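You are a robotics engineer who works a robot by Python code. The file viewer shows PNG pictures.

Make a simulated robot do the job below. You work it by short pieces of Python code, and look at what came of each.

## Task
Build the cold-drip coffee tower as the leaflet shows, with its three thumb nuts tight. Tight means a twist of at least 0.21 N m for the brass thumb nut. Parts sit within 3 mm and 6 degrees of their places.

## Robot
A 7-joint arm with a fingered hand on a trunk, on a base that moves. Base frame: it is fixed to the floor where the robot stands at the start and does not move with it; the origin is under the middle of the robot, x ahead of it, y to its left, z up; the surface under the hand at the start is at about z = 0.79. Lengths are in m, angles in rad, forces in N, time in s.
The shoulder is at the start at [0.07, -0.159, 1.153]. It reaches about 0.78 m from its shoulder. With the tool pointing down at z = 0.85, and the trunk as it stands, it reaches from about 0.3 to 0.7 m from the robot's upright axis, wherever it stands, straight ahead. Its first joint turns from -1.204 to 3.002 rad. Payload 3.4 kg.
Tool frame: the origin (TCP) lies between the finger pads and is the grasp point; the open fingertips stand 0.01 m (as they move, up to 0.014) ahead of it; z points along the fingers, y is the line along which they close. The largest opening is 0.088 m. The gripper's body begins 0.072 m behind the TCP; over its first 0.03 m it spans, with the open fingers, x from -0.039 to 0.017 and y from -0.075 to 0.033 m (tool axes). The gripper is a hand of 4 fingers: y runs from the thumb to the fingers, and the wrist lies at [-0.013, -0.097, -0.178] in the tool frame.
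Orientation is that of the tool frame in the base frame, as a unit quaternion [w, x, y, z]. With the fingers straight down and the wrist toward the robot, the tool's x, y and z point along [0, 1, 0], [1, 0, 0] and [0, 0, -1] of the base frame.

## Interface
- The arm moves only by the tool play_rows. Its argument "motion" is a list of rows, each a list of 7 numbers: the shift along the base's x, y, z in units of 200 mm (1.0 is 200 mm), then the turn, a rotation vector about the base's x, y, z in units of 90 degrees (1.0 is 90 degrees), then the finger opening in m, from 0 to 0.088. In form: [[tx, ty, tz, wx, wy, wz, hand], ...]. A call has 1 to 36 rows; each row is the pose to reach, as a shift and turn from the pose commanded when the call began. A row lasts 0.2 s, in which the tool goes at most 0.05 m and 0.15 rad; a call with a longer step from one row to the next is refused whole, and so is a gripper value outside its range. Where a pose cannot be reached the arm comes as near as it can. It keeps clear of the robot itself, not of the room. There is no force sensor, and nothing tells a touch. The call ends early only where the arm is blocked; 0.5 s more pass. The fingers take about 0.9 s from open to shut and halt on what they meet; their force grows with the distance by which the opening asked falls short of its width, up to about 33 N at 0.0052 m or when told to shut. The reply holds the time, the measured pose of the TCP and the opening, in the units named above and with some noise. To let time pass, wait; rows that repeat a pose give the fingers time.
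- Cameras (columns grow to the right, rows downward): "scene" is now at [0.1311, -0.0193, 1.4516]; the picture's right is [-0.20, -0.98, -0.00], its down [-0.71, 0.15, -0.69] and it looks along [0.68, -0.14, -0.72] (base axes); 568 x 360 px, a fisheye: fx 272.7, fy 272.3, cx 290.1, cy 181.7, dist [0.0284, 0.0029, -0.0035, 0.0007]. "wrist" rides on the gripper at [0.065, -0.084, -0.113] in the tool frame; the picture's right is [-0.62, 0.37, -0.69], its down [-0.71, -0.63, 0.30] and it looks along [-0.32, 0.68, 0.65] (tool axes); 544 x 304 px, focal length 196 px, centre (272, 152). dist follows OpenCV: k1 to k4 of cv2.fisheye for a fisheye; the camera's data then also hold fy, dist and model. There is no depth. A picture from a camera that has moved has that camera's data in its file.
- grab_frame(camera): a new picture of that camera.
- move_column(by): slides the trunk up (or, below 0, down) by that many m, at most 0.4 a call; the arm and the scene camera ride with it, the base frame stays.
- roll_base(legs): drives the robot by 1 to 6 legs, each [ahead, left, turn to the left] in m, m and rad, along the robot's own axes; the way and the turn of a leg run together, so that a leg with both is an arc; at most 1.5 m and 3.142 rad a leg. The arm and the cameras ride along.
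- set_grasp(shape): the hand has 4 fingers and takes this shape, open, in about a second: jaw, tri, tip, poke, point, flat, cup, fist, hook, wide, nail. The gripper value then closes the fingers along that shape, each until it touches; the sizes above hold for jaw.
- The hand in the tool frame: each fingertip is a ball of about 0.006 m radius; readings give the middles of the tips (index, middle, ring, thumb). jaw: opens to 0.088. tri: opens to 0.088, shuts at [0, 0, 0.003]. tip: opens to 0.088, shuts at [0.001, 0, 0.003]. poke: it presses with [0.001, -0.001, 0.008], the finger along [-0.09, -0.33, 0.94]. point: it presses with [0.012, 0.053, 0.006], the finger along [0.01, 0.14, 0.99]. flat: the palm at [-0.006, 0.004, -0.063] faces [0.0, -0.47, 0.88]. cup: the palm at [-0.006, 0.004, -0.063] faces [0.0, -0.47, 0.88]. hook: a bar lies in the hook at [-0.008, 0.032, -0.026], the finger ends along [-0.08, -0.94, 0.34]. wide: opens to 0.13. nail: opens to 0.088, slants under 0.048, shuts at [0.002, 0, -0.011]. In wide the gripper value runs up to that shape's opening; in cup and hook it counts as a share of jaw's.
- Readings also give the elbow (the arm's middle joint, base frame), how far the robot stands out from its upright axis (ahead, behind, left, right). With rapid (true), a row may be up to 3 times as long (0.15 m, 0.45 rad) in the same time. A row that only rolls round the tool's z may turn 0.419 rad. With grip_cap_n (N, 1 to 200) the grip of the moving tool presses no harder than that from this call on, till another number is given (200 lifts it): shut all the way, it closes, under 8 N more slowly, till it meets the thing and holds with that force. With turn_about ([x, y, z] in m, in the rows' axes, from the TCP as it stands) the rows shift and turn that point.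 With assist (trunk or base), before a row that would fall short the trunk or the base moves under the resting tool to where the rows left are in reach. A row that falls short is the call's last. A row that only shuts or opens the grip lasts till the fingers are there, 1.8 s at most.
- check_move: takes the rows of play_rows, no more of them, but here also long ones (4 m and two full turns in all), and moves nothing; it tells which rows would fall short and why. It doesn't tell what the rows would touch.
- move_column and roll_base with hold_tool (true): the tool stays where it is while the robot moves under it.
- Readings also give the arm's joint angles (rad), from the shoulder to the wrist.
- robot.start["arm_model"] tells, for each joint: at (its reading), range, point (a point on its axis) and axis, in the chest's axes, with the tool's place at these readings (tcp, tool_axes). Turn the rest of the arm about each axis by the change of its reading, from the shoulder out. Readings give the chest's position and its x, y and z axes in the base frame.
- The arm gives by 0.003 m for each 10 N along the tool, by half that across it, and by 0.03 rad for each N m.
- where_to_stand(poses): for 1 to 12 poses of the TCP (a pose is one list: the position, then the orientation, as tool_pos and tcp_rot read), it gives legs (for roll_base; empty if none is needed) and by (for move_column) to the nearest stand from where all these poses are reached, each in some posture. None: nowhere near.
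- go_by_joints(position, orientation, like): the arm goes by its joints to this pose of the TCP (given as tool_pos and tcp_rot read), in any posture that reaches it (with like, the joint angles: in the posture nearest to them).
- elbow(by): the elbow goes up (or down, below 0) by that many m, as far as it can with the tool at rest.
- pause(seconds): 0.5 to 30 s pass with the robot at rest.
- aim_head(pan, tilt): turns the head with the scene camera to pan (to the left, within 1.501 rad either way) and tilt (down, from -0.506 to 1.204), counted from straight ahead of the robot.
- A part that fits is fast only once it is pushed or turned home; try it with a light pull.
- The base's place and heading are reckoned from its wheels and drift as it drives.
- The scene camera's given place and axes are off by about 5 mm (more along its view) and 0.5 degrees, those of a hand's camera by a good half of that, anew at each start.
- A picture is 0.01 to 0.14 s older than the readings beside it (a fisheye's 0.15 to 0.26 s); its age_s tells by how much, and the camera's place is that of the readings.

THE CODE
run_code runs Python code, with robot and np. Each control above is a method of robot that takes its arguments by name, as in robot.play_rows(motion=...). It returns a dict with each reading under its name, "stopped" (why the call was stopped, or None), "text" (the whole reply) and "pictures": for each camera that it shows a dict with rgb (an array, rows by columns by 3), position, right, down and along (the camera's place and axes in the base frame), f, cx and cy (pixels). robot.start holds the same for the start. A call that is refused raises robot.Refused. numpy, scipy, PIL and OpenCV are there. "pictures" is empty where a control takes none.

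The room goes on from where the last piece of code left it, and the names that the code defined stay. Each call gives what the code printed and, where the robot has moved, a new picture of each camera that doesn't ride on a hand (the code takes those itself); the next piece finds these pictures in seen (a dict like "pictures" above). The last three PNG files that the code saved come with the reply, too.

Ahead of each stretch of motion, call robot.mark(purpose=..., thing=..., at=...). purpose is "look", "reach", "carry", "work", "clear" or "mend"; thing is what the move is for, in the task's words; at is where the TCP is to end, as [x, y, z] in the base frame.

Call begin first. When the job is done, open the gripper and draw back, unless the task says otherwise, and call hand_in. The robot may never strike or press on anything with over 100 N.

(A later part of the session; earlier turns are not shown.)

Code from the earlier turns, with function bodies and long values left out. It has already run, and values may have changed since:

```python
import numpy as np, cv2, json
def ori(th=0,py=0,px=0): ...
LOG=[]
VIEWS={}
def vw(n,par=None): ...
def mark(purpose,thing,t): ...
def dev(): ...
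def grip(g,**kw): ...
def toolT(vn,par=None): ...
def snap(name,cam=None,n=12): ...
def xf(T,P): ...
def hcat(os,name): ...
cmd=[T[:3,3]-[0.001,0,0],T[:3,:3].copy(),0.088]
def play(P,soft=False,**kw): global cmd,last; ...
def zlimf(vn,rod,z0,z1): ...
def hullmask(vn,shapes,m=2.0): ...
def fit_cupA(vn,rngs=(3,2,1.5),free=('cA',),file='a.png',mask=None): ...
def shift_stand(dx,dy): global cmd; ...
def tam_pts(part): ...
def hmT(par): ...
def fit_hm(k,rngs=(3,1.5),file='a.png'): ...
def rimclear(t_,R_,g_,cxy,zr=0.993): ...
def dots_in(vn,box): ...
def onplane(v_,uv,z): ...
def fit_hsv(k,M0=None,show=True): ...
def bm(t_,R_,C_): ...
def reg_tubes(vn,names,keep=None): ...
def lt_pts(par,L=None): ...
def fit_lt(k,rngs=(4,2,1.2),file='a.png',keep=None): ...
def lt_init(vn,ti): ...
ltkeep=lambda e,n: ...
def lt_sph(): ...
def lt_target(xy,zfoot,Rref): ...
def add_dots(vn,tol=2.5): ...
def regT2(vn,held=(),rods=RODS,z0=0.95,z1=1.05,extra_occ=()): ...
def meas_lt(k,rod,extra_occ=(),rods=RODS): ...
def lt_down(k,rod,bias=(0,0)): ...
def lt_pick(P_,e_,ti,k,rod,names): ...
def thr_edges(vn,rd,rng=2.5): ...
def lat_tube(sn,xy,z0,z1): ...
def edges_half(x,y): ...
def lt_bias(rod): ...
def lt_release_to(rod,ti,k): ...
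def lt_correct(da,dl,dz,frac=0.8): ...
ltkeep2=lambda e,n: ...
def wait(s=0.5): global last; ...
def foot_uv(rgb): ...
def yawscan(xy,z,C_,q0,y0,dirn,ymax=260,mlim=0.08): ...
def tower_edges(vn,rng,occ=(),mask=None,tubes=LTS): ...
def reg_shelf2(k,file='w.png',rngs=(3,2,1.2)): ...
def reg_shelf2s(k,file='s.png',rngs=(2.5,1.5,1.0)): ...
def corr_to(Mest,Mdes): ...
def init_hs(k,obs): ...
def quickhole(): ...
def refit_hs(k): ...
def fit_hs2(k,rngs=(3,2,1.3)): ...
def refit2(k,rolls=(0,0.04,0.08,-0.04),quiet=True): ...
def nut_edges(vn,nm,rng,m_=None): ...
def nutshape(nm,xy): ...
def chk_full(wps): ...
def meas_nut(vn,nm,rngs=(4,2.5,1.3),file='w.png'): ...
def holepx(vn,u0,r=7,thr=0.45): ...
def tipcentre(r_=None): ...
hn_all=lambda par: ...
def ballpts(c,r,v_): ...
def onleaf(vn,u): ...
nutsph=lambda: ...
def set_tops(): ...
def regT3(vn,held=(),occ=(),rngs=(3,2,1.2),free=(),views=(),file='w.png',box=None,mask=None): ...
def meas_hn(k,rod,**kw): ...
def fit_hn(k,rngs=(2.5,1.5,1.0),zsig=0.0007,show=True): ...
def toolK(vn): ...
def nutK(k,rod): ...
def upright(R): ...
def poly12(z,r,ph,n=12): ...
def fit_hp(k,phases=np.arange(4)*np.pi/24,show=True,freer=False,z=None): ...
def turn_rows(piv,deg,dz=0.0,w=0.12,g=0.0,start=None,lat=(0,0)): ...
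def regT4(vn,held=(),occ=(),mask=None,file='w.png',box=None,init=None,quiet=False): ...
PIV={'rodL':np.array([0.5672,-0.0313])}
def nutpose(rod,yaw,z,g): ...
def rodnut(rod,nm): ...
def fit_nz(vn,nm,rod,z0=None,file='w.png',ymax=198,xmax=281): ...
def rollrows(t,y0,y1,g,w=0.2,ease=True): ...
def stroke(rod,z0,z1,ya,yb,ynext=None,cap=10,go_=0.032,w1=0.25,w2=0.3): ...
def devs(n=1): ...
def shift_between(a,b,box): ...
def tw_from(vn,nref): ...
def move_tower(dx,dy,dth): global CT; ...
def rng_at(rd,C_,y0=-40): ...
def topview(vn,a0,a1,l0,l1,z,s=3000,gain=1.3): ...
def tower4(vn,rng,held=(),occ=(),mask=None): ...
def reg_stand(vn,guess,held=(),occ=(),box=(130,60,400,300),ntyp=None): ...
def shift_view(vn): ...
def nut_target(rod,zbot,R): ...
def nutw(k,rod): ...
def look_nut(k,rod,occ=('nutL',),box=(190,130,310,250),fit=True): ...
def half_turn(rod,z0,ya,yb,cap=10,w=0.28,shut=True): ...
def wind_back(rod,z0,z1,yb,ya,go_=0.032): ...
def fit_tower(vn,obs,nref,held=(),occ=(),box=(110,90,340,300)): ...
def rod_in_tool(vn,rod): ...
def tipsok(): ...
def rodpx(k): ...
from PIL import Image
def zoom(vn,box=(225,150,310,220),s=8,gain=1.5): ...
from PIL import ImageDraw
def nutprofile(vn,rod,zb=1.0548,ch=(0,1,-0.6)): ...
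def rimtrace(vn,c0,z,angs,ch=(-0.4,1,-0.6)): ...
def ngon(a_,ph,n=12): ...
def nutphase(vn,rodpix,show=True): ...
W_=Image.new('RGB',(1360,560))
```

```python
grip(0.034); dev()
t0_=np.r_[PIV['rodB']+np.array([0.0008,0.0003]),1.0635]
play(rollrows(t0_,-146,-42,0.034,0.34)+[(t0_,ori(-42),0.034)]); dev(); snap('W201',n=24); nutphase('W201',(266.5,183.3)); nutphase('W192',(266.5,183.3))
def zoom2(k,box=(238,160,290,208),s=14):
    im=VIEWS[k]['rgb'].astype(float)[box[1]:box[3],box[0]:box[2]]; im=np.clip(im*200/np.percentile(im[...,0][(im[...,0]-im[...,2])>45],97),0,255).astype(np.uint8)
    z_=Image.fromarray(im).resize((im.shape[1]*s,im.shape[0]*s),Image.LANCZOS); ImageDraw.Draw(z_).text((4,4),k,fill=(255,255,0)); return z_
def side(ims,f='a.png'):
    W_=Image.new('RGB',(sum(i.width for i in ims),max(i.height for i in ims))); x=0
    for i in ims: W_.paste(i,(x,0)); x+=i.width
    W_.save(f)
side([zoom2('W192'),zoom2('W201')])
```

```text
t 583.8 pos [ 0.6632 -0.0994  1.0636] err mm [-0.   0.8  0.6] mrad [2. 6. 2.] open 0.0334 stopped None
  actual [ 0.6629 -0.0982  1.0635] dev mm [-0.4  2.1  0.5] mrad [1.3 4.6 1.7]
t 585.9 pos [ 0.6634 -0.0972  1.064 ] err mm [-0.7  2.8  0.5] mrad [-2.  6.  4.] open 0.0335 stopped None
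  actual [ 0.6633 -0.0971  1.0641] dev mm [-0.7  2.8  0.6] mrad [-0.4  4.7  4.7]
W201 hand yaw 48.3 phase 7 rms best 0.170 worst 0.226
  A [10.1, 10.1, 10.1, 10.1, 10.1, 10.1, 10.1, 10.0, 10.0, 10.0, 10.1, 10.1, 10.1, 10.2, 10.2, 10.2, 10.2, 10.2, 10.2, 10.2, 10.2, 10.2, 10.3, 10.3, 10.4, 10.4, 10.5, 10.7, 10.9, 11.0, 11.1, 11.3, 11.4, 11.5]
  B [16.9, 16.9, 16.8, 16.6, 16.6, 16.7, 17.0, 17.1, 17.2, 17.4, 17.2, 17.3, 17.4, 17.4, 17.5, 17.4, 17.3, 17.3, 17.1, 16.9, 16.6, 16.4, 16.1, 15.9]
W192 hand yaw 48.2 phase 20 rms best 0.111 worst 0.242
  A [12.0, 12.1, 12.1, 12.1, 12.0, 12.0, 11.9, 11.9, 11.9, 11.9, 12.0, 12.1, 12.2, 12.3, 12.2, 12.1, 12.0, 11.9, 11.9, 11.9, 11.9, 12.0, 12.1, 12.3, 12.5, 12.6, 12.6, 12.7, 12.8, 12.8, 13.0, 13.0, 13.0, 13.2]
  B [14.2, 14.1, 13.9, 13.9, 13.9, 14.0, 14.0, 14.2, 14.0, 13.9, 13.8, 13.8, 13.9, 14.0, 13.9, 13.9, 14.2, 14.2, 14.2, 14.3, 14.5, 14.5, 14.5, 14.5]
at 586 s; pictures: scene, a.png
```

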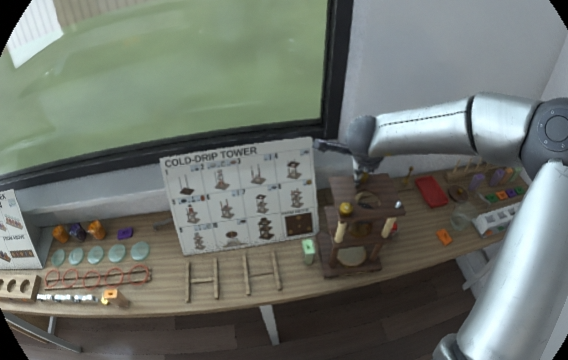

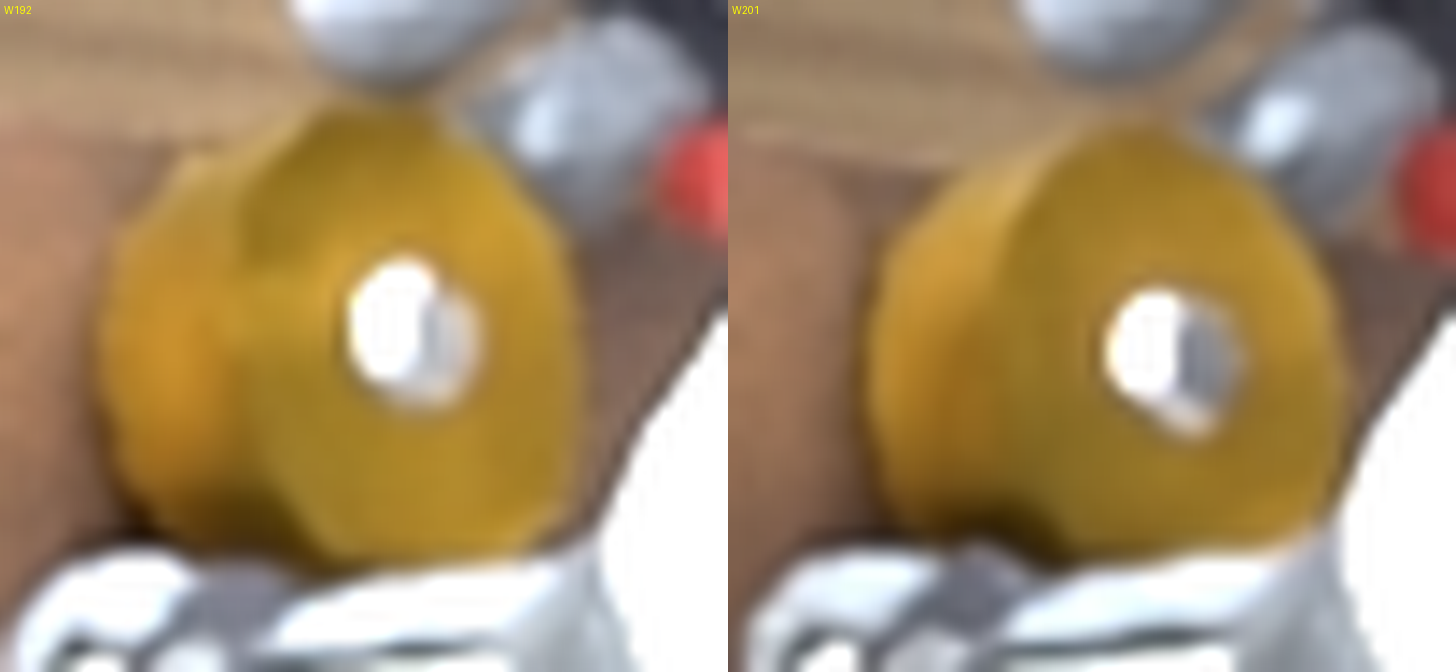

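```python
PIV['rodB']=np.array([0.6634,-0.1012])
half_turn('rodB',1.0625,-42,-158,cap=7,w=0.28,shut=True); tipsok(); snap('W202')
side([zoom2('W200'),zoom2('W202')])
```

```text
t 588.4 pos [ 0.6627 -0.1015  1.065 ] err mm [-0.7 -0.3  2.5] mrad [4. 5. 2.] open 0.0128 stopped None
  actual [ 0.6632 -0.1006  1.0642] dev mm [-0.2  0.6  1.7] mrad [3.9 3.  2.2]
   twist of fingers 3.8 mm, arm 2.2 mrad [[0.0079, 0.0106, 0.0028], [-0.0077, 0.0141, 0.0026], [-0.0037, -0.0134, 0.0021]]
   tips [[0.0079, 0.0106, 0.0028], [-0.0077, 0.0141, 0.0026], [-0.0037, -0.0134, 0.0021]] centre [-2.5  0.8] r 14.3
at 588 s; pictures: scene, a.png
```

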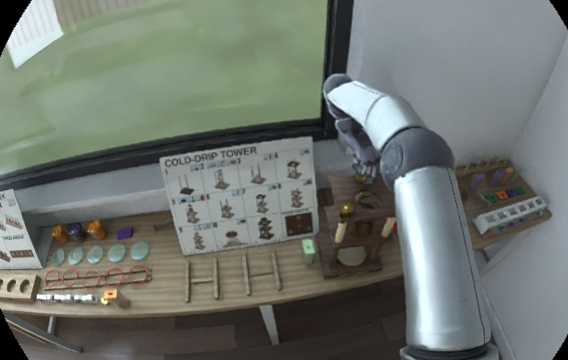

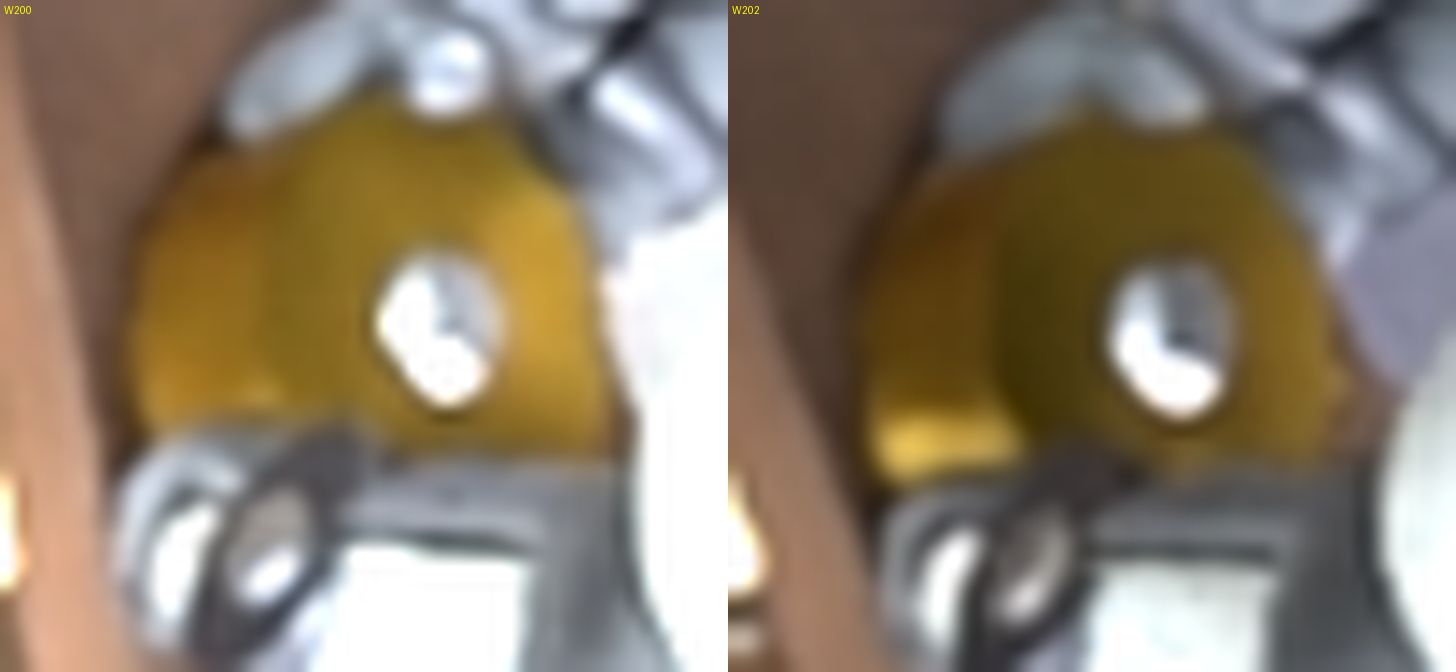

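```python
grip(0.034); dev()
t0_=np.r_[PIV['rodB']+np.array([0.0006,-0.0005]),1.0625]
play(rollrows(t0_,-158,-42,0.034,0.34)+[(t0_,ori(-42),0.034)]); dev(); snap('W203',n=24)
side([zoom2('W192',s=12),zoom2('W201',s=12),zoom2('W203',s=12)])
```

```text
t 589.8 pos [ 0.6639 -0.1014  1.064 ] err mm [ 0.5 -0.2  1.5] mrad [4. 5. 2.] open 0.0368 stopped None
  actual [ 0.6637 -0.1     1.0636] dev mm [0.3 1.2 1.1] mrad [4.  4.  1.7]
t 591.9 pos [ 0.6636 -0.1016  1.064 ] err mm [-0.4  0.1  1.5] mrad [-3.  5.  6.] open 0.0353 stopped None
  actual [ 0.663  -0.1015  1.0636] dev mm [-1.   0.2  1.1] mrad [-2.3  4.2  6.8]
at 592 s; pictures: scene, a.png
```

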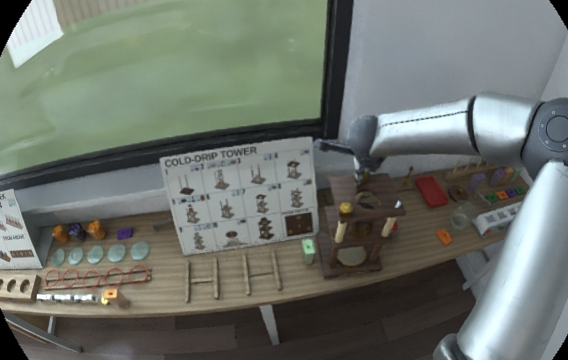

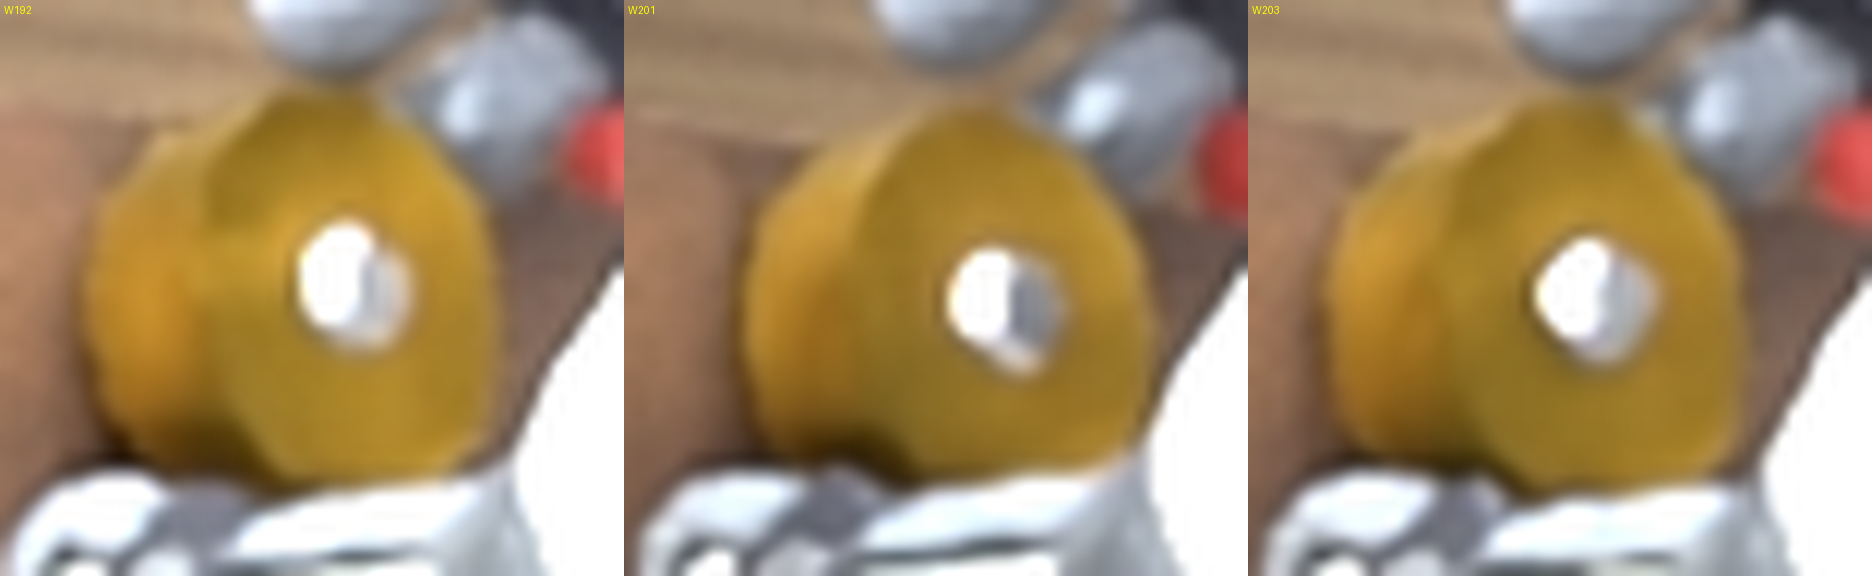

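```python
for r_,c_ in LOG:
    if 325<r_['time']<468 or 488<r_['time']<566:
        cc_,rr_=tipcentre(r_); yaw_=np.degrees(np.arctan2(c_[1][1,1],c_[1][0,1]))
        print(round(r_['time'],1),'g',c_[2],'open',r_['opening'],'c',(cc_*1000).round(1),'r',round(rr_*1000,1),[(np.array(r_['fingertips'][i])*1000).round(1).tolist() for i in (0,1,3)],c_[0].round(4),'z',r_['tool_pos'][2],'yaw %.0f'%yaw_)
```

```text
525 0.0547 0.8232] z 0.8241 yaw 10
337.1 g 0.038 open 0.038 c [-0.9 -0. ] r 26.2 [[6.6, 25.1, 4.3], [-7.7, 25.3, 2.9], [-0.5, -26.2, 3.1]] [0.5522 0.056  0.8007] z 0.8012 yaw 10
338.5 g 0.0 open 0.0171 c [-0.9 -2.6] r 17.1 [[7.1, 12.5, 4.4], [-7.6, 13.1, 3.5], [-1.1, -19.7, 2.5]] [0.5522 0.056  0.8007] z 0.8015 yaw 10
340.0 g 0.0 open 0.0159 c [-0.9 -2.4] r 16.9 [[7.1, 12.5, 4.4], [-7.6, 13.1, 3.5], [-0.3, -19.3, 2.8]] [0.5502 0.058  0.8257] z 0.8263 yaw 10
343.1 g 0.0 open 0.016 c [ 0.2 -2.5] r 16.5 [[7.1, 12.5, 4.4], [-7.2, 12.3, 3.3], [0.7, -19.0, 3.0]] [ 0.5677 -0.0312  1.0869] z 1.0898 yaw 12
344.2 g 0.0 open 0.016 c [ 0.2 -2.5] r 16.5 [[7.1, 12.5, 4.4], [-7.2, 12.3, 3.3], [0.7, -19.0, 3.0]] [ 0.5675 -0.0307  1.0799] z 1.0826 yaw 12
344.9 g 0.0 open 0.0161 c [-0.3 -2.4] r 16.6 [[7.1, 12.5, 4.4], [-8.1, 12.3, 3.2], [0.7, -19.0, 3.0]] [ 0.5671 -0.0317  1.0769] z 1.0826 yaw 12
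345.4 g 0.0 open 0.0157 c [-0.3 -2.4] r 16.6 [[7.1, 12.5, 4.4], [-8.1, 12.3, 3.2], [0.7, -19.0, 3.0]] [ 0.5671 -0.0317  1.0789] z 1.0826 yaw 12
347.0 g 0.0 open 0.0144 c [-0.3 -2.4] r 16.6 [[7.1, 12.5, 4.4], [-8.1, 12.3, 3.2], [0.3, -19.0, 2.7]] [ 0.5693 -0.0339  1.0826] z 1.0844 yaw 12
347.8 g 0.0 open 0.0145 c [-0.3 -2.4] r 16.6 [[7.1, 12.5, 4.4], [-8.1, 12.3, 3.2], [0.3, -19.0, 2.7]] [ 0.5688 -0.0323  1.0799] z 1.0825 yaw 12
350.3 g 0.0 open 0.0139 c [-0.1 -1.6] r 16.3 [[7.0, 13.1, 3.7], [-7.6, 12.9, 4.1], [-1.8, -17.8, 3.3]] [ 0.5669 -0.032   1.0796] z 1.08 yaw -58
352.2 g 0.0 open 0.0141 c [ 0.7 -1.9] r 16.2 [[7.0, 13.1, 3.7], [-7.6, 12.1, 2.8], [0.2, -18.1, 2.7]] [ 0.5656 -0.0318  1.0771] z 1.0787 yaw -108
353.3 g 0.0 open 0.014 c [ 0.1 -2. ] r 16.6 [[7.0, 13.1, 3.7], [-7.2, 12.9, 3.2], [-1.0, -18.5, 3.2]] [ 0.5658 -0.0322  1.0731] z 1.073 yaw -108
354.2 g 0.0 open 0.014 c [ 0.1 -1.8] r 16.5 [[7.0, 13.1, 3.7], [-7.2, 12.9, 3.2], [-1.8, -18.2, 3.5]] [ 0.5658 -0.0324  1.0691] z 1.0726 yaw -108
355.5 g 0.034 open 0.0362 c [0.8 0.3] r 24.0 [[7.7, 23.3, 2.7], [-7.3, 22.9, 3.8], [-0.1, -23.6, 2.3]] [ 0.5658 -0.0324  1.0691] z 1.0702 yaw -108
359.4 g 0.034 open 0.0362 c [0.8 0.3] r 24.0 [[7.7, 23.3, 2.7], [-7.3, 22.9, 3.8], [-0.1, -23.6, 2.3]] [ 0.5681 -0.0314  1.0645] z 1.0651 yaw 15
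360.1 g 0.034 open 0.0362 c [0.8 0.3] r 24.0 [[7.7, 23.3, 2.7], [-7.3, 22.9, 3.8], [-0.1, -23.6, 2.3]] [ 0.5677 -0.031   1.0688] z 1.0706 yaw 15
361.5 g 0.0 open 0.0212 c [-0.5 -0.4] r 17.8 [[8.6, 14.9, 4.5], [-7.8, 15.8, 3.1], [0.0, -18.2, 1.1]] [ 0.5677 -0.031   1.0688] z 1.0707 yaw 15
364.7 g 0.0 open 0.018 c [-2.6 -1.3] r 17.2 [[6.6, 13.3, 4.0], [-7.3, 15.3, 2.4], [-1.1, -18.4, 2.8]] [ 0.5677 -0.031   1.0688] z 1.0697 yaw -120
368.5 g 0.032 open 0.0316 c [0.1 0.3] r 22.8 [[6.7, 22.1, 3.3], [-6.5, 22.1, 2.7], [0.0, -22.5, 2.3]] [ 0.5677 -0.031   1.0688] z 1.0689 yaw 15
375.6 g 0.032 open 0.0334 c [1.2 0.4] r 23.0 [[7.9, 22.4, 3.5], [-6.5, 22.1, 2.7], [0.0, -22.5, 2.3]] [ 0.5677 -0.031   1.0678] z 1.0682 yaw 24
382.2 g 0.032 open 0.0329 c [1.2 0.4] r 23.0 [[7.9, 22.4, 3.5], [-6.5, 22.1, 2.7], [0.0, -22.5, 2.3]] [ 0.5677 -0.031   1.0668] z 1.0669 yaw 24
388.7 g 0.032 open 0.0312 c [-1.3 -0.1] r 22.8 [[7.3, 21.0, 2.6], [-6.5, 22.1, 2.7], [-0.3, -22.9, 3.4]] [ 0.5677 -0.031   1.0658] z 1.0659 yaw 24
394.9 g 0.032 open 0.031 c [-0.5  0.6] r 22.3 [[6.8, 21.7, 4.0], [-8.4, 21.5, 3.4], [0.1, -21.7, 3.4]] [ 0.5677 -0.031   1.0658] z 1.0664 yaw 24
401.0 g 0.032 open 0.0325 c [ 0.4 -0.1] r 23.4 [[8.2, 21.9, 2.7], [-8.4, 21.5, 3.4], [0.0, -23.5, 2.3]] [ 0.5677 -0.031   1.0658] z 1.0665 yaw 24
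407.0 g 0.032 open 0.032 c [ 0.1 -0.2] r 23.3 [[6.8, 22.1, 3.7], [-8.4, 21.5, 3.4], [0.0, -23.5, 2.3]] [ 0.5677 -0.031   1.0658] z 1.0671 yaw 24
413.1 g 0.032 open 0.0303 c [-0.3  0.1] r 23.1 [[6.8, 22.1, 3.7], [-7.4, 22.1, 3.9], [-0.5, -23.0, 2.7]] [ 0.5677 -0.031   1.0657] z 1.0672 yaw 24
419.1 g 0.032 open 0.0325 c [-0.5  0.3] r 23.3 [[7.7, 22.0, 3.1], [-6.6, 22.7, 2.3], [-0.2, -23.0, 1.7]] [ 0.5677 -0.031   1.0651] z 1.0661 yaw 24
425.0 g 0.032 open 0.0329 c [-1.8  0.1] r 23.1 [[7.2, 21.4, 2.9], [-6.6, 22.7, 2.3], [-0.2, -23.0, 1.7]] [ 0.5677 -0.031   1.0645] z 1.0662 yaw 24
431.2 g 0.032 open 0.0311 c [-0.9  0.2] r 23.5 [[6.2, 22.5, 3.0], [-7.7, 22.6, 4.7], [-0.8, -23.3, 2.7]] [ 0.5677 -0.031   1.064 ] z 1.0653 yaw 24
437.2 g 0.032 open 0.032 c [0.7 0.4] r 22.8 [[6.2, 22.5, 3.0], [-7.3, 21.7, 3.2], [0.4, -22.4, 3.3]] [ 0.5677 -0.031   1.0636] z 1.0644 yaw 24
443.2 g 0.032 open 0.031 c [0.2 0.3] r 22.7 [[7.2, 21.9, 3.1], [-7.3, 21.7, 3.2], [0.4, -22.4, 3.3]] [ 0.5677 -0.031   1.0631] z 1.064 yaw 24
449.2 g 0.032 open 0.0329 c [0.4 0.1] r 22.9 [[6.9, 22.1, 3.0], [-7.3, 21.7, 3.2], [0.0, -22.8, 1.8]] [ 0.5677 -0.031   1.0627] z 1.0636 yaw 24
454.8 g 0.032 open 0.0332 c [-1.   0.3] r 23.2 [[6.9, 22.1, 3.0], [-8.0, 22.4, 2.4], [0.0, -22.8, 1.8]] [ 0.5677 -0.031   1.0622] z 1.0636 yaw 24
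460.4 g 0.032 open 0.0315 c [-0.6  0.3] r 23.3 [[7.0, 22.3, 4.1], [-8.0, 22.4, 2.4], [0.0, -22.9, 3.2]] [ 0.5677 -0.031   1.0622] z 1.0636 yaw 24
461.6 g 0.0 open 0.0244 c [0.8 1.8] r 17.2 [[7.7, 17.6, 3.4], [-6.8, 17.3, 1.9], [-0.4, -15.4, 2.4]] [ 0.5677 -0.031   1.0622] z 1.0647 yaw 24
464.2 g 0.0 open 0.0172 c [-3.   0.9] r 16.7 [[7.8, 13.6, 2.8], [-7.1, 17.1, 2.6], [-9.0, -14.7, 0.8]] [ 0.5677 -0.031   1.0622] z 1.0649 yaw -21
465.9 g 0.036 open 0.0376 c [1.  0.8] r 25.0 [[7.3, 25.0, 3.1], [-7.5, 24.3, 2.6], [0.2, -24.1, 1.9]] [ 0.5677 -0.031   1.0622] z 1.0632 yaw -21
466.9 g 0.04 open 0.0403 c [-0.5 -0.4] r 27.5 [[7.2, 26.0, 3.0], [-7.9, 26.1, 2.9], [0.4, -27.8, 2.1]] [ 0.5677 -0.028   1.0972] z 1.0965 yaw -15
489.5 g 0.0 open 0.0195 c [0.8 0.3] r 17.4 [[7.2, 16.5, 2.7], [-8.5, 15.0, 2.7], [-2.0, -16.9, 2.7]] [ 0.6585 -0.0894  1.0714] z 1.0719 yaw -157
494.0 g 0.032 open 0.0306 c [-0.3  0.1] r 23.1 [[7.2, 21.9, 3.5], [-8.0, 21.8, 4.5], [-0.1, -23.0, 3.1]] [ 0.6581 -0.0903  1.0695] z 1.0709 yaw 12
500.8 g 0.032 open 0.0322 c [1.6 0. ] r 23.1 [[7.6, 22.3, 3.3], [-7.1, 21.4, 4.2], [-0.1, -23.0, 3.1]] [ 0.6582 -0.0903  1.0688] z 1.07 yaw 12
507.4 g 0.032 open 0.0321 c [1.6 0. ] r 23.1 [[7.6, 22.3, 3.3], [-7.1, 21.4, 4.2], [-0.1, -23.0, 3.1]] [ 0.6582 -0.0903  1.0681] z 1.0696 yaw 12
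514.1 g 0.032 open 0.0315 c [-1.1  0. ] r 23.0 [[7.9, 21.2, 3.6], [-8.0, 22.0, 3.7], [-0.1, -23.0, 3.1]] [ 0.6582 -0.0903  1.0674] z 1.0681 yaw 12
520.9 g 0.032 open 0.0314 c [-1.   0.8] r 22.4 [[7.4, 21.5, 3.9], [-8.0, 22.0, 3.7], [-0.1, -21.6, 1.9]] [ 0.6582 -0.0903  1.0667] z 1.0677 yaw 12
527.7 g 0.032 open 0.0317 c [ 0.1 -0.3] r 23.3 [[6.9, 22.0, 2.9], [-7.3, 21.8, 3.1], [-1.6, -23.5, 3.3]] [ 0.6582 -0.0903  1.066 ] z 1.0673 yaw 12
534.3 g 0.032 open 0.0304 c [-0.3  0.2] r 23.0 [[6.9, 22.0, 2.9], [-7.2, 22.1, 3.6], [1.1, -22.7, 2.9]] [ 0.6582 -0.0903  1.0653] z 1.0677 yaw 12
540.9 g 0.032 open 0.0319 c [0.9 0.8] r 22.6 [[7.8, 22.3, 2.8], [-7.9, 21.6, 2.9], [0.8, -21.8, 2.9]] [ 0.6582 -0.0903  1.0646] z 1.0647 yaw 12
544.7 g 0.0 open 0.0171 c [0.9 0.9] r 14.0 [[6.5, 13.7, 2.0], [-7.4, 12.1, 2.8], [-0.7, -13.0, 1.1]] [ 0.6582 -0.0903  1.0646] z 1.0642 yaw -160
548.3 g 0.032 open 0.0331 c [0.2 0.8] r 22.6 [[6.6, 22.4, 3.0], [-7.7, 21.9, 2.6], [0.2, -21.8, 2.4]] [ 0.6582 -0.0903  1.0641] z 1.0657 yaw 12
551.9 g 0.0 open 0.02 c [1.  0.5] r 16.5 [[7.1, 15.8, 3.5], [-6.8, 15.0, 2.7], [-2.8, -15.6, 2.0]] [ 0.6582 -0.0903  1.0641] z 1.0645 yaw -160
555.5 g 0.032 open 0.0329 c [0.6 0. ] r 23.3 [[8.2, 22.0, 3.4], [-6.4, 22.2, 3.1], [-0.7, -23.2, 2.5]] [ 0.6582 -0.0903  1.0636] z 1.0645 yaw 12
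559.1 g 0.0 open 0.0089 c [4.1 1. ] r 12.7 [[8.9, 12.8, 4.3], [-7.6, 6.1, 1.4], [-5.8, -7.0, 0.3]] [ 0.6582 -0.0903  1.0636] z 1.065 yaw -160
560.8 g 0.036 open 0.0361 c [-1.5 -0.3] r 25.3 [[6.9, 23.6, 4.4], [-7.5, 24.3, 3.2], [0.0, -25.6, 2.2]] [ 0.6582 -0.0903  1.0636] z 1.0648 yaw -160
563.6 g 0.036 open 0.0355 c [-0.7  0.8] r 24.4 [[6.7, 24.1, 3.1], [-7.5, 24.3, 3.2], [0.0, -23.6, 2.4]] [ 0.6582 -0.0903  1.0636] z 1.065 yaw 0
565.2 g 0.0 open 0.0146 c [-1.6  0.9] r 12.9 [[8.3, 9.3, 2.6], [-7.4, 12.5, 3.1], [0.6, -11.8, 1.9]] [ 0.6588 -0.0908  1.063 ] z 1.0649 yaw 0
at 592 s; pictures: none, as the robot has not moved
```

```python
PIV['rodB']=np.array([0.6637,-0.1014])
half_turn('rodB',1.063,-42,-100,cap=7,w=0.28,shut=True); tipsok(); snap('W204')
side([zoom2('W203'),zoom2('W204')])
```

```text
t 593.7 pos [ 0.6655 -0.1016  1.0652] err mm [ 1.8 -0.2  2.2] mrad [ 4.  4. -3.] open 0.0191 stopped None
  actual [ 0.6641 -0.0999  1.0647] dev mm [0.4 1.5 1.7] mrad [ 3.7  3.3 -3.8]
   twist of fingers 0.5 mm, arm -3.8 mrad [[0.0077, 0.0125, 0.0025], [-0.0064, 0.0131, 0.0037], [0.0002, -0.0193, 0.002]]
   tips [[0.0077, 0.0125, 0.0025], [-0.0064, 0.0131, 0.0037], [0.0002, -0.0193, 0.002]] centre [ 0.  -2.5] r 16.8
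at 594 s; pictures: scene, a.png
```

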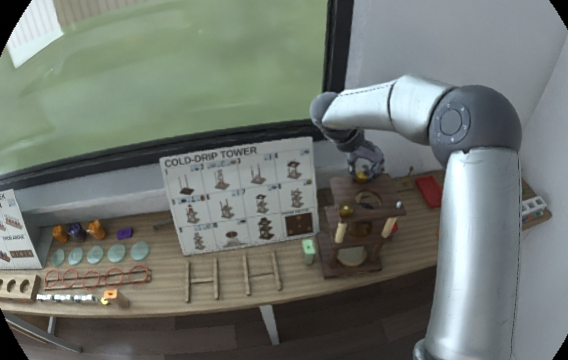

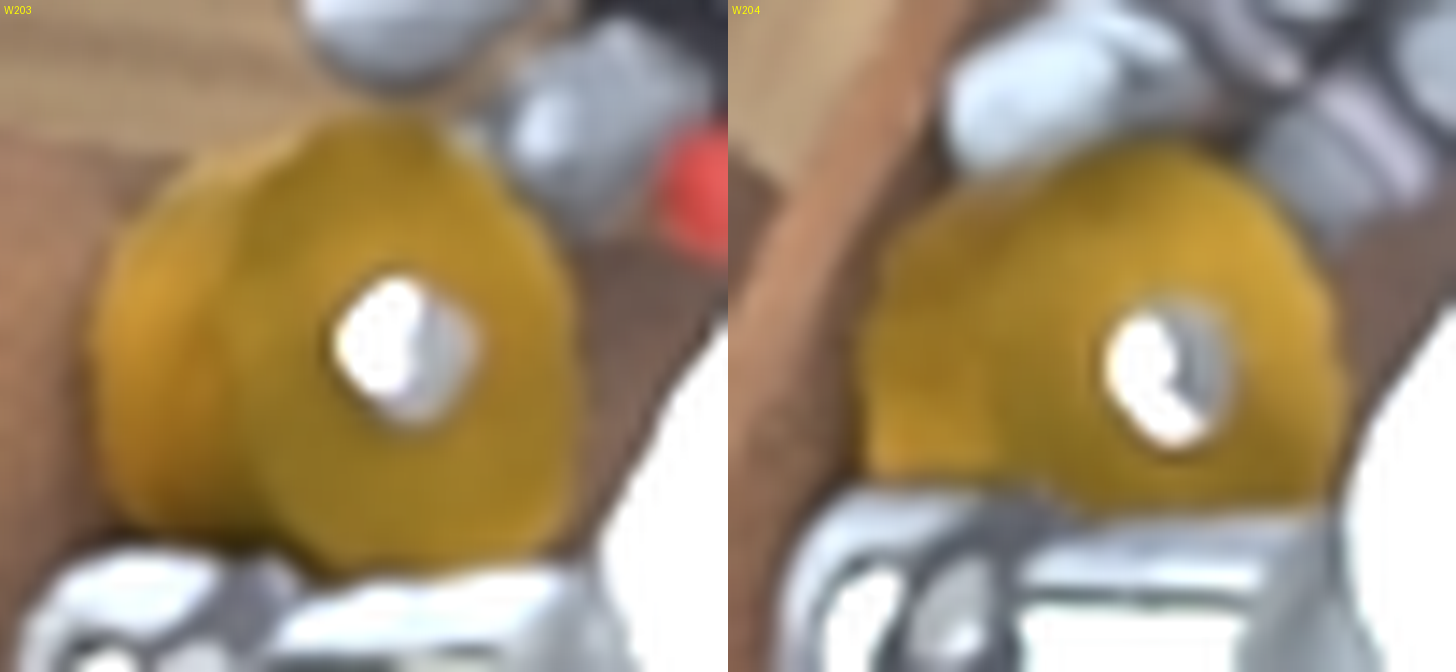

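```python
half_turn('rodB',1.063,-100,-158,cap=7,w=0.28,shut=False); tipsok(); snap('W205')
side([zoom2('W202'),zoom2('W205')])
```

```text
t 595.3 pos [ 0.6633 -0.1032  1.0661] err mm [-0.4 -1.8  3.1] mrad [-0.  4.  0.] open 0.0147 stopped None
  actual [ 0.6643 -0.1031  1.0657] dev mm [ 0.6 -1.7  2.7] mrad [-2.1  3.3  1. ]
   twist of fingers -1.2 mm, arm 1.0 mrad [[0.0073, 0.0083, 0.0018], [-0.0073, 0.0141, 0.004], [0.0012, -0.0159, 0.0034]]
   tips [[0.0073, 0.0083, 0.0018], [-0.0073, 0.0141, 0.004], [0.0012, -0.0159, 0.0034]] centre [-5.  -1.5] r 15.7
at 595 s; pictures: scene, a.png
```

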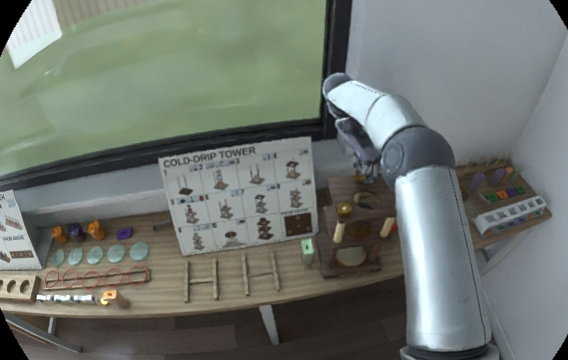

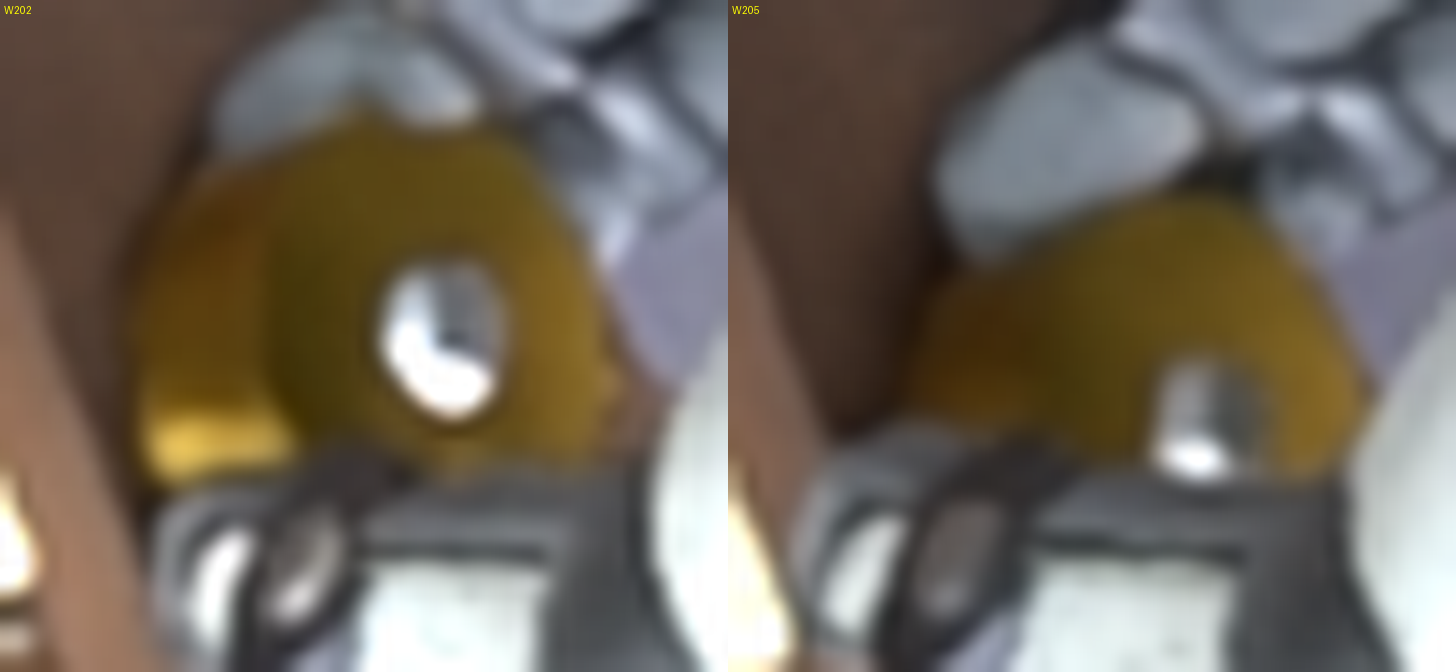

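```python
t0_=np.r_[PIV['rodB'],1.0635]
play([(cmd[0],cmd[1],0.035)]+rollrows(t0_,-158,0,0.035,0.34)+[(t0_,ori(0),0.035)]); dev(); snap('W206',n=24)
side([zoom2('W187',s=12),zoom2('W189',s=12),zoom2('W206',s=12)])
```

```text
t 598.9 pos [ 0.6629 -0.1003  1.0652] err mm [-0.8  1.1  1.7] mrad [-3. -5. -2.] open 0.0363 stopped None
  actual [ 0.6626 -0.1     1.0642] dev mm [-1.1  1.4  0.7] mrad [-4.1 -5.  -1.8]
at 599 s; pictures: scene, a.png
```

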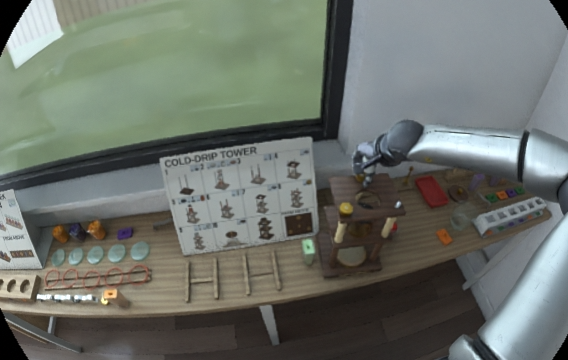

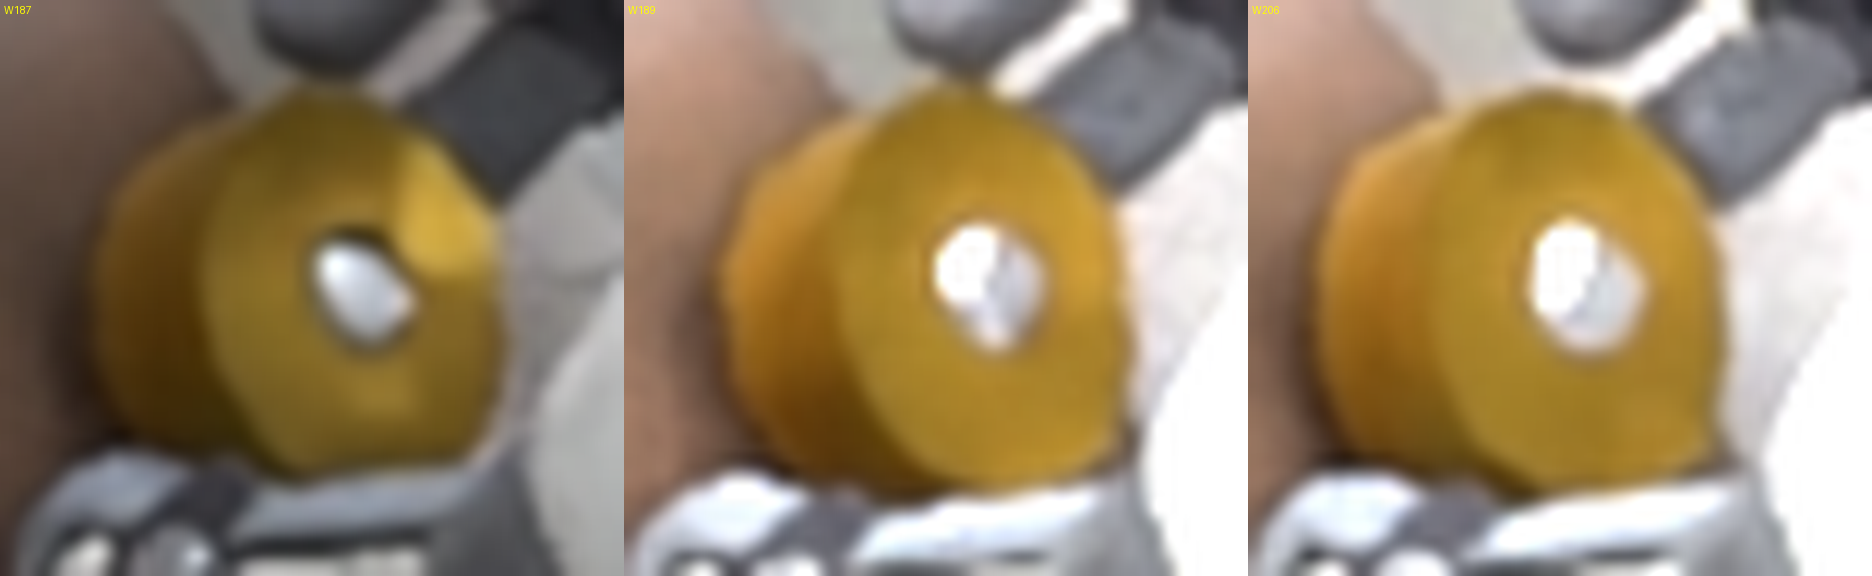

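```python
PIV['rodB']=np.array([0.6642,-0.1008])
half_turn('rodB',1.0635,0,-95,cap=7,w=0.25,shut=True); tipsok(); snap('W207')
side([zoom2('W206'),zoom2('W207')])
```

```text
t 602.0 pos [ 0.6642 -0.0996  1.0646] err mm [-0.   1.2  1.1] mrad [-6.  3.  1.] open 0.0145 stopped None
  actual [ 0.6635 -0.099   1.0636] dev mm [-0.7  1.8  0.1] mrad [-5.1  1.7  1.7]
   twist of fingers 2.2 mm, arm 1.7 mrad [[0.0072, 0.0109, 0.0033], [-0.0078, 0.0137, 0.0023], [-0.0025, -0.0143, 0.0008]]
   tips [[0.0072, 0.0109, 0.0033], [-0.0078, 0.0137, 0.0023], [-0.0025, -0.0143, 0.0008]] centre [-2.6  0.2] r 14.5
at 602 s; pictures: scene, a.png
```

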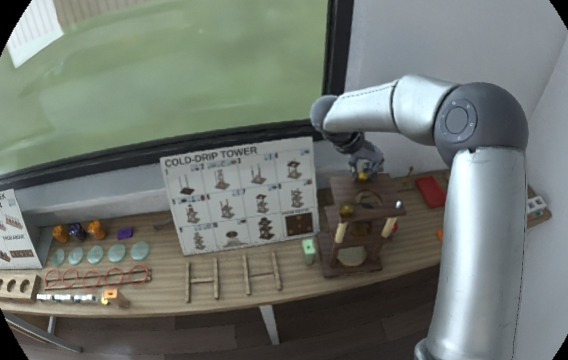

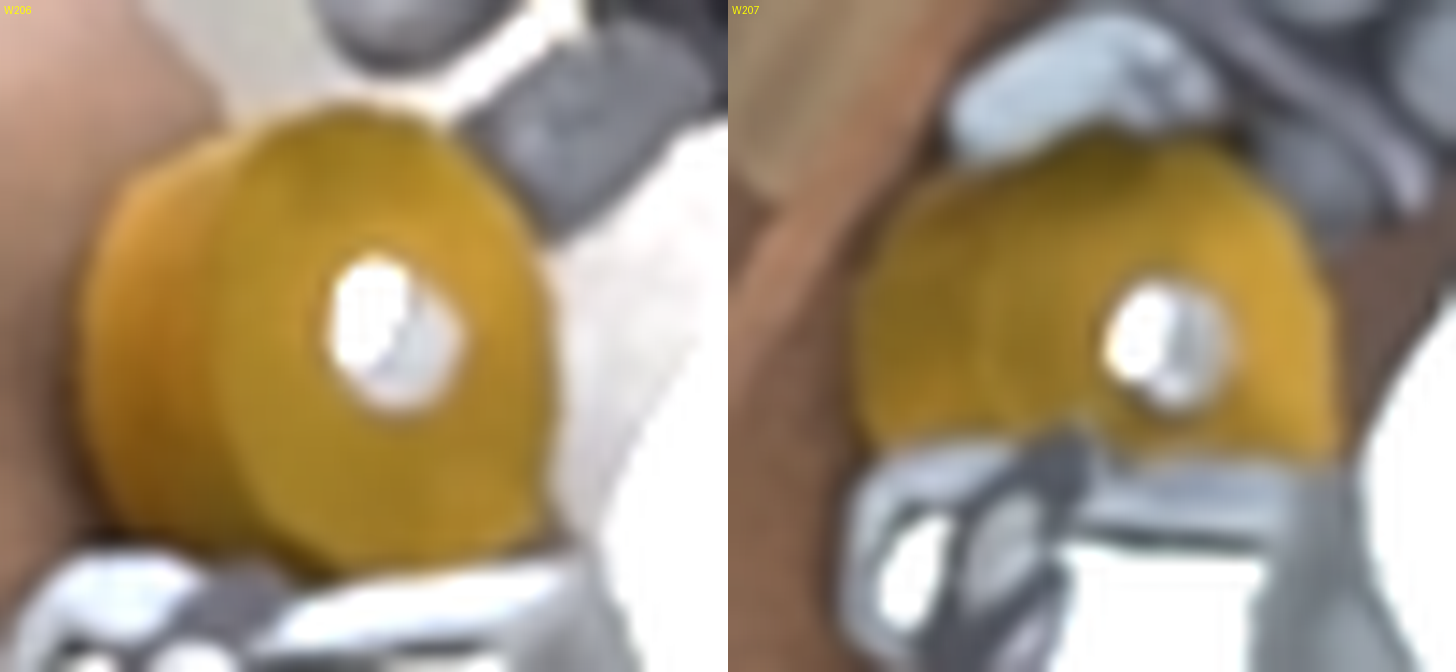

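```python
def rodblob(vn,guess=(268,184)):
    im=VIEWS[vn]['rgb'].astype(float); x0,y0=int(guess[0]),int(guess[1]); sub=im[y0-9:y0+10,x0-9:x0+10]
    g_=sub[...,2]/np.maximum(sub[...,0],1); m_=np.clip((g_-0.45)/0.35,0,1)
    from scipy.ndimage import label
    lb,n_=label(m_>0.3); yy,xx=np.mgrid[-9:10,-9:10]; best_=None
    for i in range(1,n_+1):
        k=lb==i; d=np.hypot(xx[k],yy[k]).min()
        if k.sum()>20 and (best_ is None or d<best_[0]): best_=(d,k)
    k=best_[1]&(np.hypot(xx,yy)<8.5); w_=m_*k; return np.array([x0+(xx*w_).sum()/w_.sum(),y0+(yy*w_).sum()/w_.sum()]),w_.sum()
G={'W174':(268,181),'W175':(268,181),'W189':(267,183),'W192':(267,183),'W193':(267,183),'W194':(268,184),'W197':(267,184),'W198':(273,185),'W199':(268,184),'W200':(269,183),'W201':(269,185),'W202':(269,183),'W203':(267,184),'W204':(269,186),'W205':(272,189),'W206':(266,183),'W207':(269,184)}
for k,g_ in G.items():
    px,ar=rodblob(k,g_); v_=vw(k); T_=toolT(k); P_=onplane(v_,[px],1.0703)[0]; pt=xf(np.linalg.inv(T_),P_); F=np.array(VIEWS[k]['r']['fingertips'])[[0,1,3]]
    print(k,px.round(1),'area %.0f'%ar,'world',P_[:2].round(4),'toolz %.4f'%T_[2,3],'in tool',(pt*1000).round(1),'tip dist',(np.linalg.norm(F[:,:2]-pt[:2],axis=1)*1000).round(1),'g',VIEWS[k]['cmd'][2],'yaw %.0f'%(np.degrees(np.arctan2(T_[1,0],T_[0,0]))-90))
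```

```text
W174 [268.2 180.1] area 73 world [ 0.5668 -0.0305] toolz 1.0609 in tool [ 2.9 -0.8 -9.4] tip dist [19.  20.5 15. ] g 0.0 yaw 25
W175 [268.2 181.3] area 79 world [ 0.5687 -0.0287] toolz 1.0627 in tool [ 1.5 -0.2 -7.6] tip dist [15.1 19.3 17.9] g 0.0 yaw -19
W189 [268.  183.2] area 71 world [ 0.6589 -0.0905] toolz 1.0625 in tool [ 0.9 -1.6 -7.8] tip dist [26.4 27.2 22. ] g 0.036 yaw 0
W192 [266.9 183.5] area 76 world [ 0.6626 -0.0971] toolz 1.0617 in tool [ 2.1 -3.3 -8.6] tip dist [26.9 27.7 20.6] g 0.034 yaw -42
W193 [267.4 184.7] area 84 world [ 0.6617 -0.0977] toolz 1.0643 in tool [-0.3 -1.7 -6. ] tip dist [15.6 15.6 12.5] g 0.0 yaw -42
W194 [268.4 186.6] area 108 world [ 0.663  -0.0958] toolz 1.0640 in tool [-1.6 -2.5 -6.3] tip dist [14.7 16.9 10.2] g 0.0 yaw -66
W197 [267.3 186.6] area 111 world [ 0.6632 -0.0956] toolz 1.0649 in tool [-1.4 -2.6 -5.4] tip dist [14.6 17.  10.3] g 0.0 yaw -81
W198 [272.6 187.2] area 103 world [ 0.6618 -0.0967] toolz 1.0641 in tool [-5.5  0.2 -6.2] tip dist [13.3  8.2 11.1] g 0.0 yaw -106
W199 [268.1 183.8] area 81 world [ 0.6623 -0.0982] toolz 1.0644 in tool [-0.5 -0.5 -5.9] tip dist [24.7 25.6 22.9] g 0.034 yaw -106
W200 [269.1 182.8] area 80 world [ 0.6633 -0.0983] toolz 1.0635 in tool [-0.4  0.1 -6.8] tip dist [14.  15.7 14.1] g 0.0 yaw -146
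W201 [269.4 185.2] area 77 world [ 0.6614 -0.098 ] toolz 1.0641 in tool [-2.  -0.8 -6.2] tip dist [26.2 24.6 23.1] g 0.034 yaw -42
W202 [269.2 183.6] area 88 world [ 0.6625 -0.0996] toolz 1.0642 in tool [-1.2  0.2 -6.1] tip dist [13.8 15.3 13.9] g 0.0 yaw -158
W203 [266.5 184.6] area 80 world [ 0.6615 -0.099 ] toolz 1.0636 in tool [ 0.9 -2.8 -6.7] tip dist [26.3 26.4 20.1] g 0.034 yaw -42
W204 [269.2 186. ] area 78 world [ 0.6617 -0.0985] toolz 1.0647 in tool [-2.6 -1.  -5.6] tip dist [17.  14.6 18.5] g 0.0 yaw -100
W205 [271.7 191.8] area 107 world [ 0.6638 -0.0952] toolz 1.0657 in tool [-7.6 -2.4 -4.6] tip dist [18.3 16.5 16.1] g 0.0 yaw -158
W206 [265.5 183.6] area 81 world [ 0.6602 -0.0982] toolz 1.0642 in tool [ 1.7 -2.4 -6.1] tip dist [27.2 26.4 21. ] g 0.035 yaw -0
W207 [269.  184.2] area 71 world [ 0.6626 -0.0981] toolz 1.0636 in tool [-0.9 -0.8 -6.7] tip dist [14.3 16.1 13.6] g 0.0 yaw -95
at 602 s; pictures: none, as the robot has not moved
```

```python
PIV['rodB']=np.array([0.6632,-0.1000])
t0_=np.r_[PIV['rodB'],1.0635]; t1_=np.r_[PIV['rodB'],1.0665]
grip(0.034); dev()
play(rollrows(t1_,-95,-30,0.034,0.3)); dev(); snap('W208')
play([(t1_,ori(-30),0.0)],grip_cap_n=7); dev(); tipsok(); snap('W209')
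def nutstate(k,g_=(265,184)):
    px,ar=rodblob(k,g_); v_=vw(k); T_=toolT(k); P_=onplane(v_,[px],1.0703)[0]; pt=xf(np.linalg.inv(T_),P_); F=np.array(VIEWS[k]['r']['fingertips'])[[0,1,3]]
    print(k,px.round(1),'area %.0f'%ar,'world',P_[:2].round(4),'toolz %.4f'%T_[2,3],'in tool',(pt*1000).round(1),'tip dist',(np.linalg.norm(F[:,:2]-pt[:2],axis=1)*1000).round(1))
nutstate('W208'); nutstate('W209'); side([zoom2('W208'),zoom2('W209')])
```

```text
t 603.5 pos [ 0.6641 -0.0997  1.0644] err mm [-0.1  1.1  0.9] mrad [-2.  2.  1.] open 0.0346 stopped None
  actual [ 0.6633 -0.0991  1.0633] dev mm [-0.9  1.7 -0.2] mrad [-2.2  1.8  1.4]
Traceback (most recent call last):
  File "code368", line 4, in <module>
    play(rollrows(t1_,-95,-30,0.034,0.3)); dev(); snap('W208')
    ~~~~^^^^^^^^^^^^^^^^^^^^^^^^^^^^^^^^^
  File "code188", line 17, in play
    r=robot.play_rows(motion=rows,**kw); last=r
Refused: row 1 steps farther than a row can; nothing moved
at 604 s; pictures: scene
```

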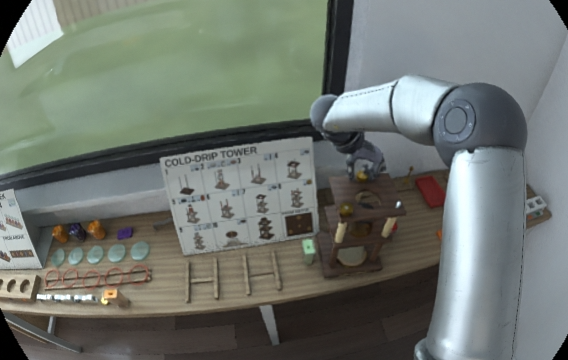

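```python
play([(t1_,ori(-87),0.034)]+rollrows(t1_,-87,-30,0.034,0.3,ease=False)); dev(); snap('W208')
play([(t1_,ori(-30),0.0)],grip_cap_n=7); dev(); tipsok(); snap('W209')
def nutstate(k,g_=(265,184)):
    px,ar=rodblob(k,g_); v_=vw(k); T_=toolT(k); P_=onplane(v_,[px],1.0703)[0]; pt=xf(np.linalg.inv(T_),P_); F=np.array(VIEWS[k]['r']['fingertips'])[[0,1,3]]
    print(k,px.round(1),'area %.0f'%ar,'world',P_[:2].round(4),'toolz %.4f'%T_[2,3],'in tool',(pt*1000).round(1),'tip dist',(np.linalg.norm(F[:,:2]-pt[:2],axis=1)*1000).round(1))
nutstate('W208'); nutstate('W209'); side([zoom2('W208'),zoom2('W209')])
```

```text
t 605.1 pos [ 0.6644 -0.097   1.0671] err mm [1.2 3.  0.6] mrad [-7.  5.  3.] open 0.0348 stopped None
  actual [ 0.6626 -0.0974  1.0667] dev mm [-0.6  2.6  0.2] mrad [-7.3  4.9  3. ]
t 606.4 pos [ 0.6646 -0.0971  1.0673] err mm [1.4 2.9 0.8] mrad [-4.  5. -3.] open 0.0214 stopped None
  actual [ 0.663  -0.0976  1.0673] dev mm [-0.2  2.4  0.8] mrad [-4.2  5.8 -2.2]
   tips [[0.0071, 0.0139, 0.0031], [-0.0066, 0.016, 0.0037], [-0.0001, -0.0188, 0.0016]] centre [-2.2 -1.2] r 17.7
W208 [265.3 185.4] area 75 world [ 0.6609 -0.0968] toolz 1.0667 in tool [-0.3 -1.8 -3.6] tip dist [26.2 25.4 22.1]
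W209 [265.1 186. ] area 74 world [ 0.661  -0.0973] toolz 1.0673 in tool [-0.7 -1.9 -3. ] tip dist [17.6 18.8 17. ]
at 606 s; pictures: scene, a.png
```

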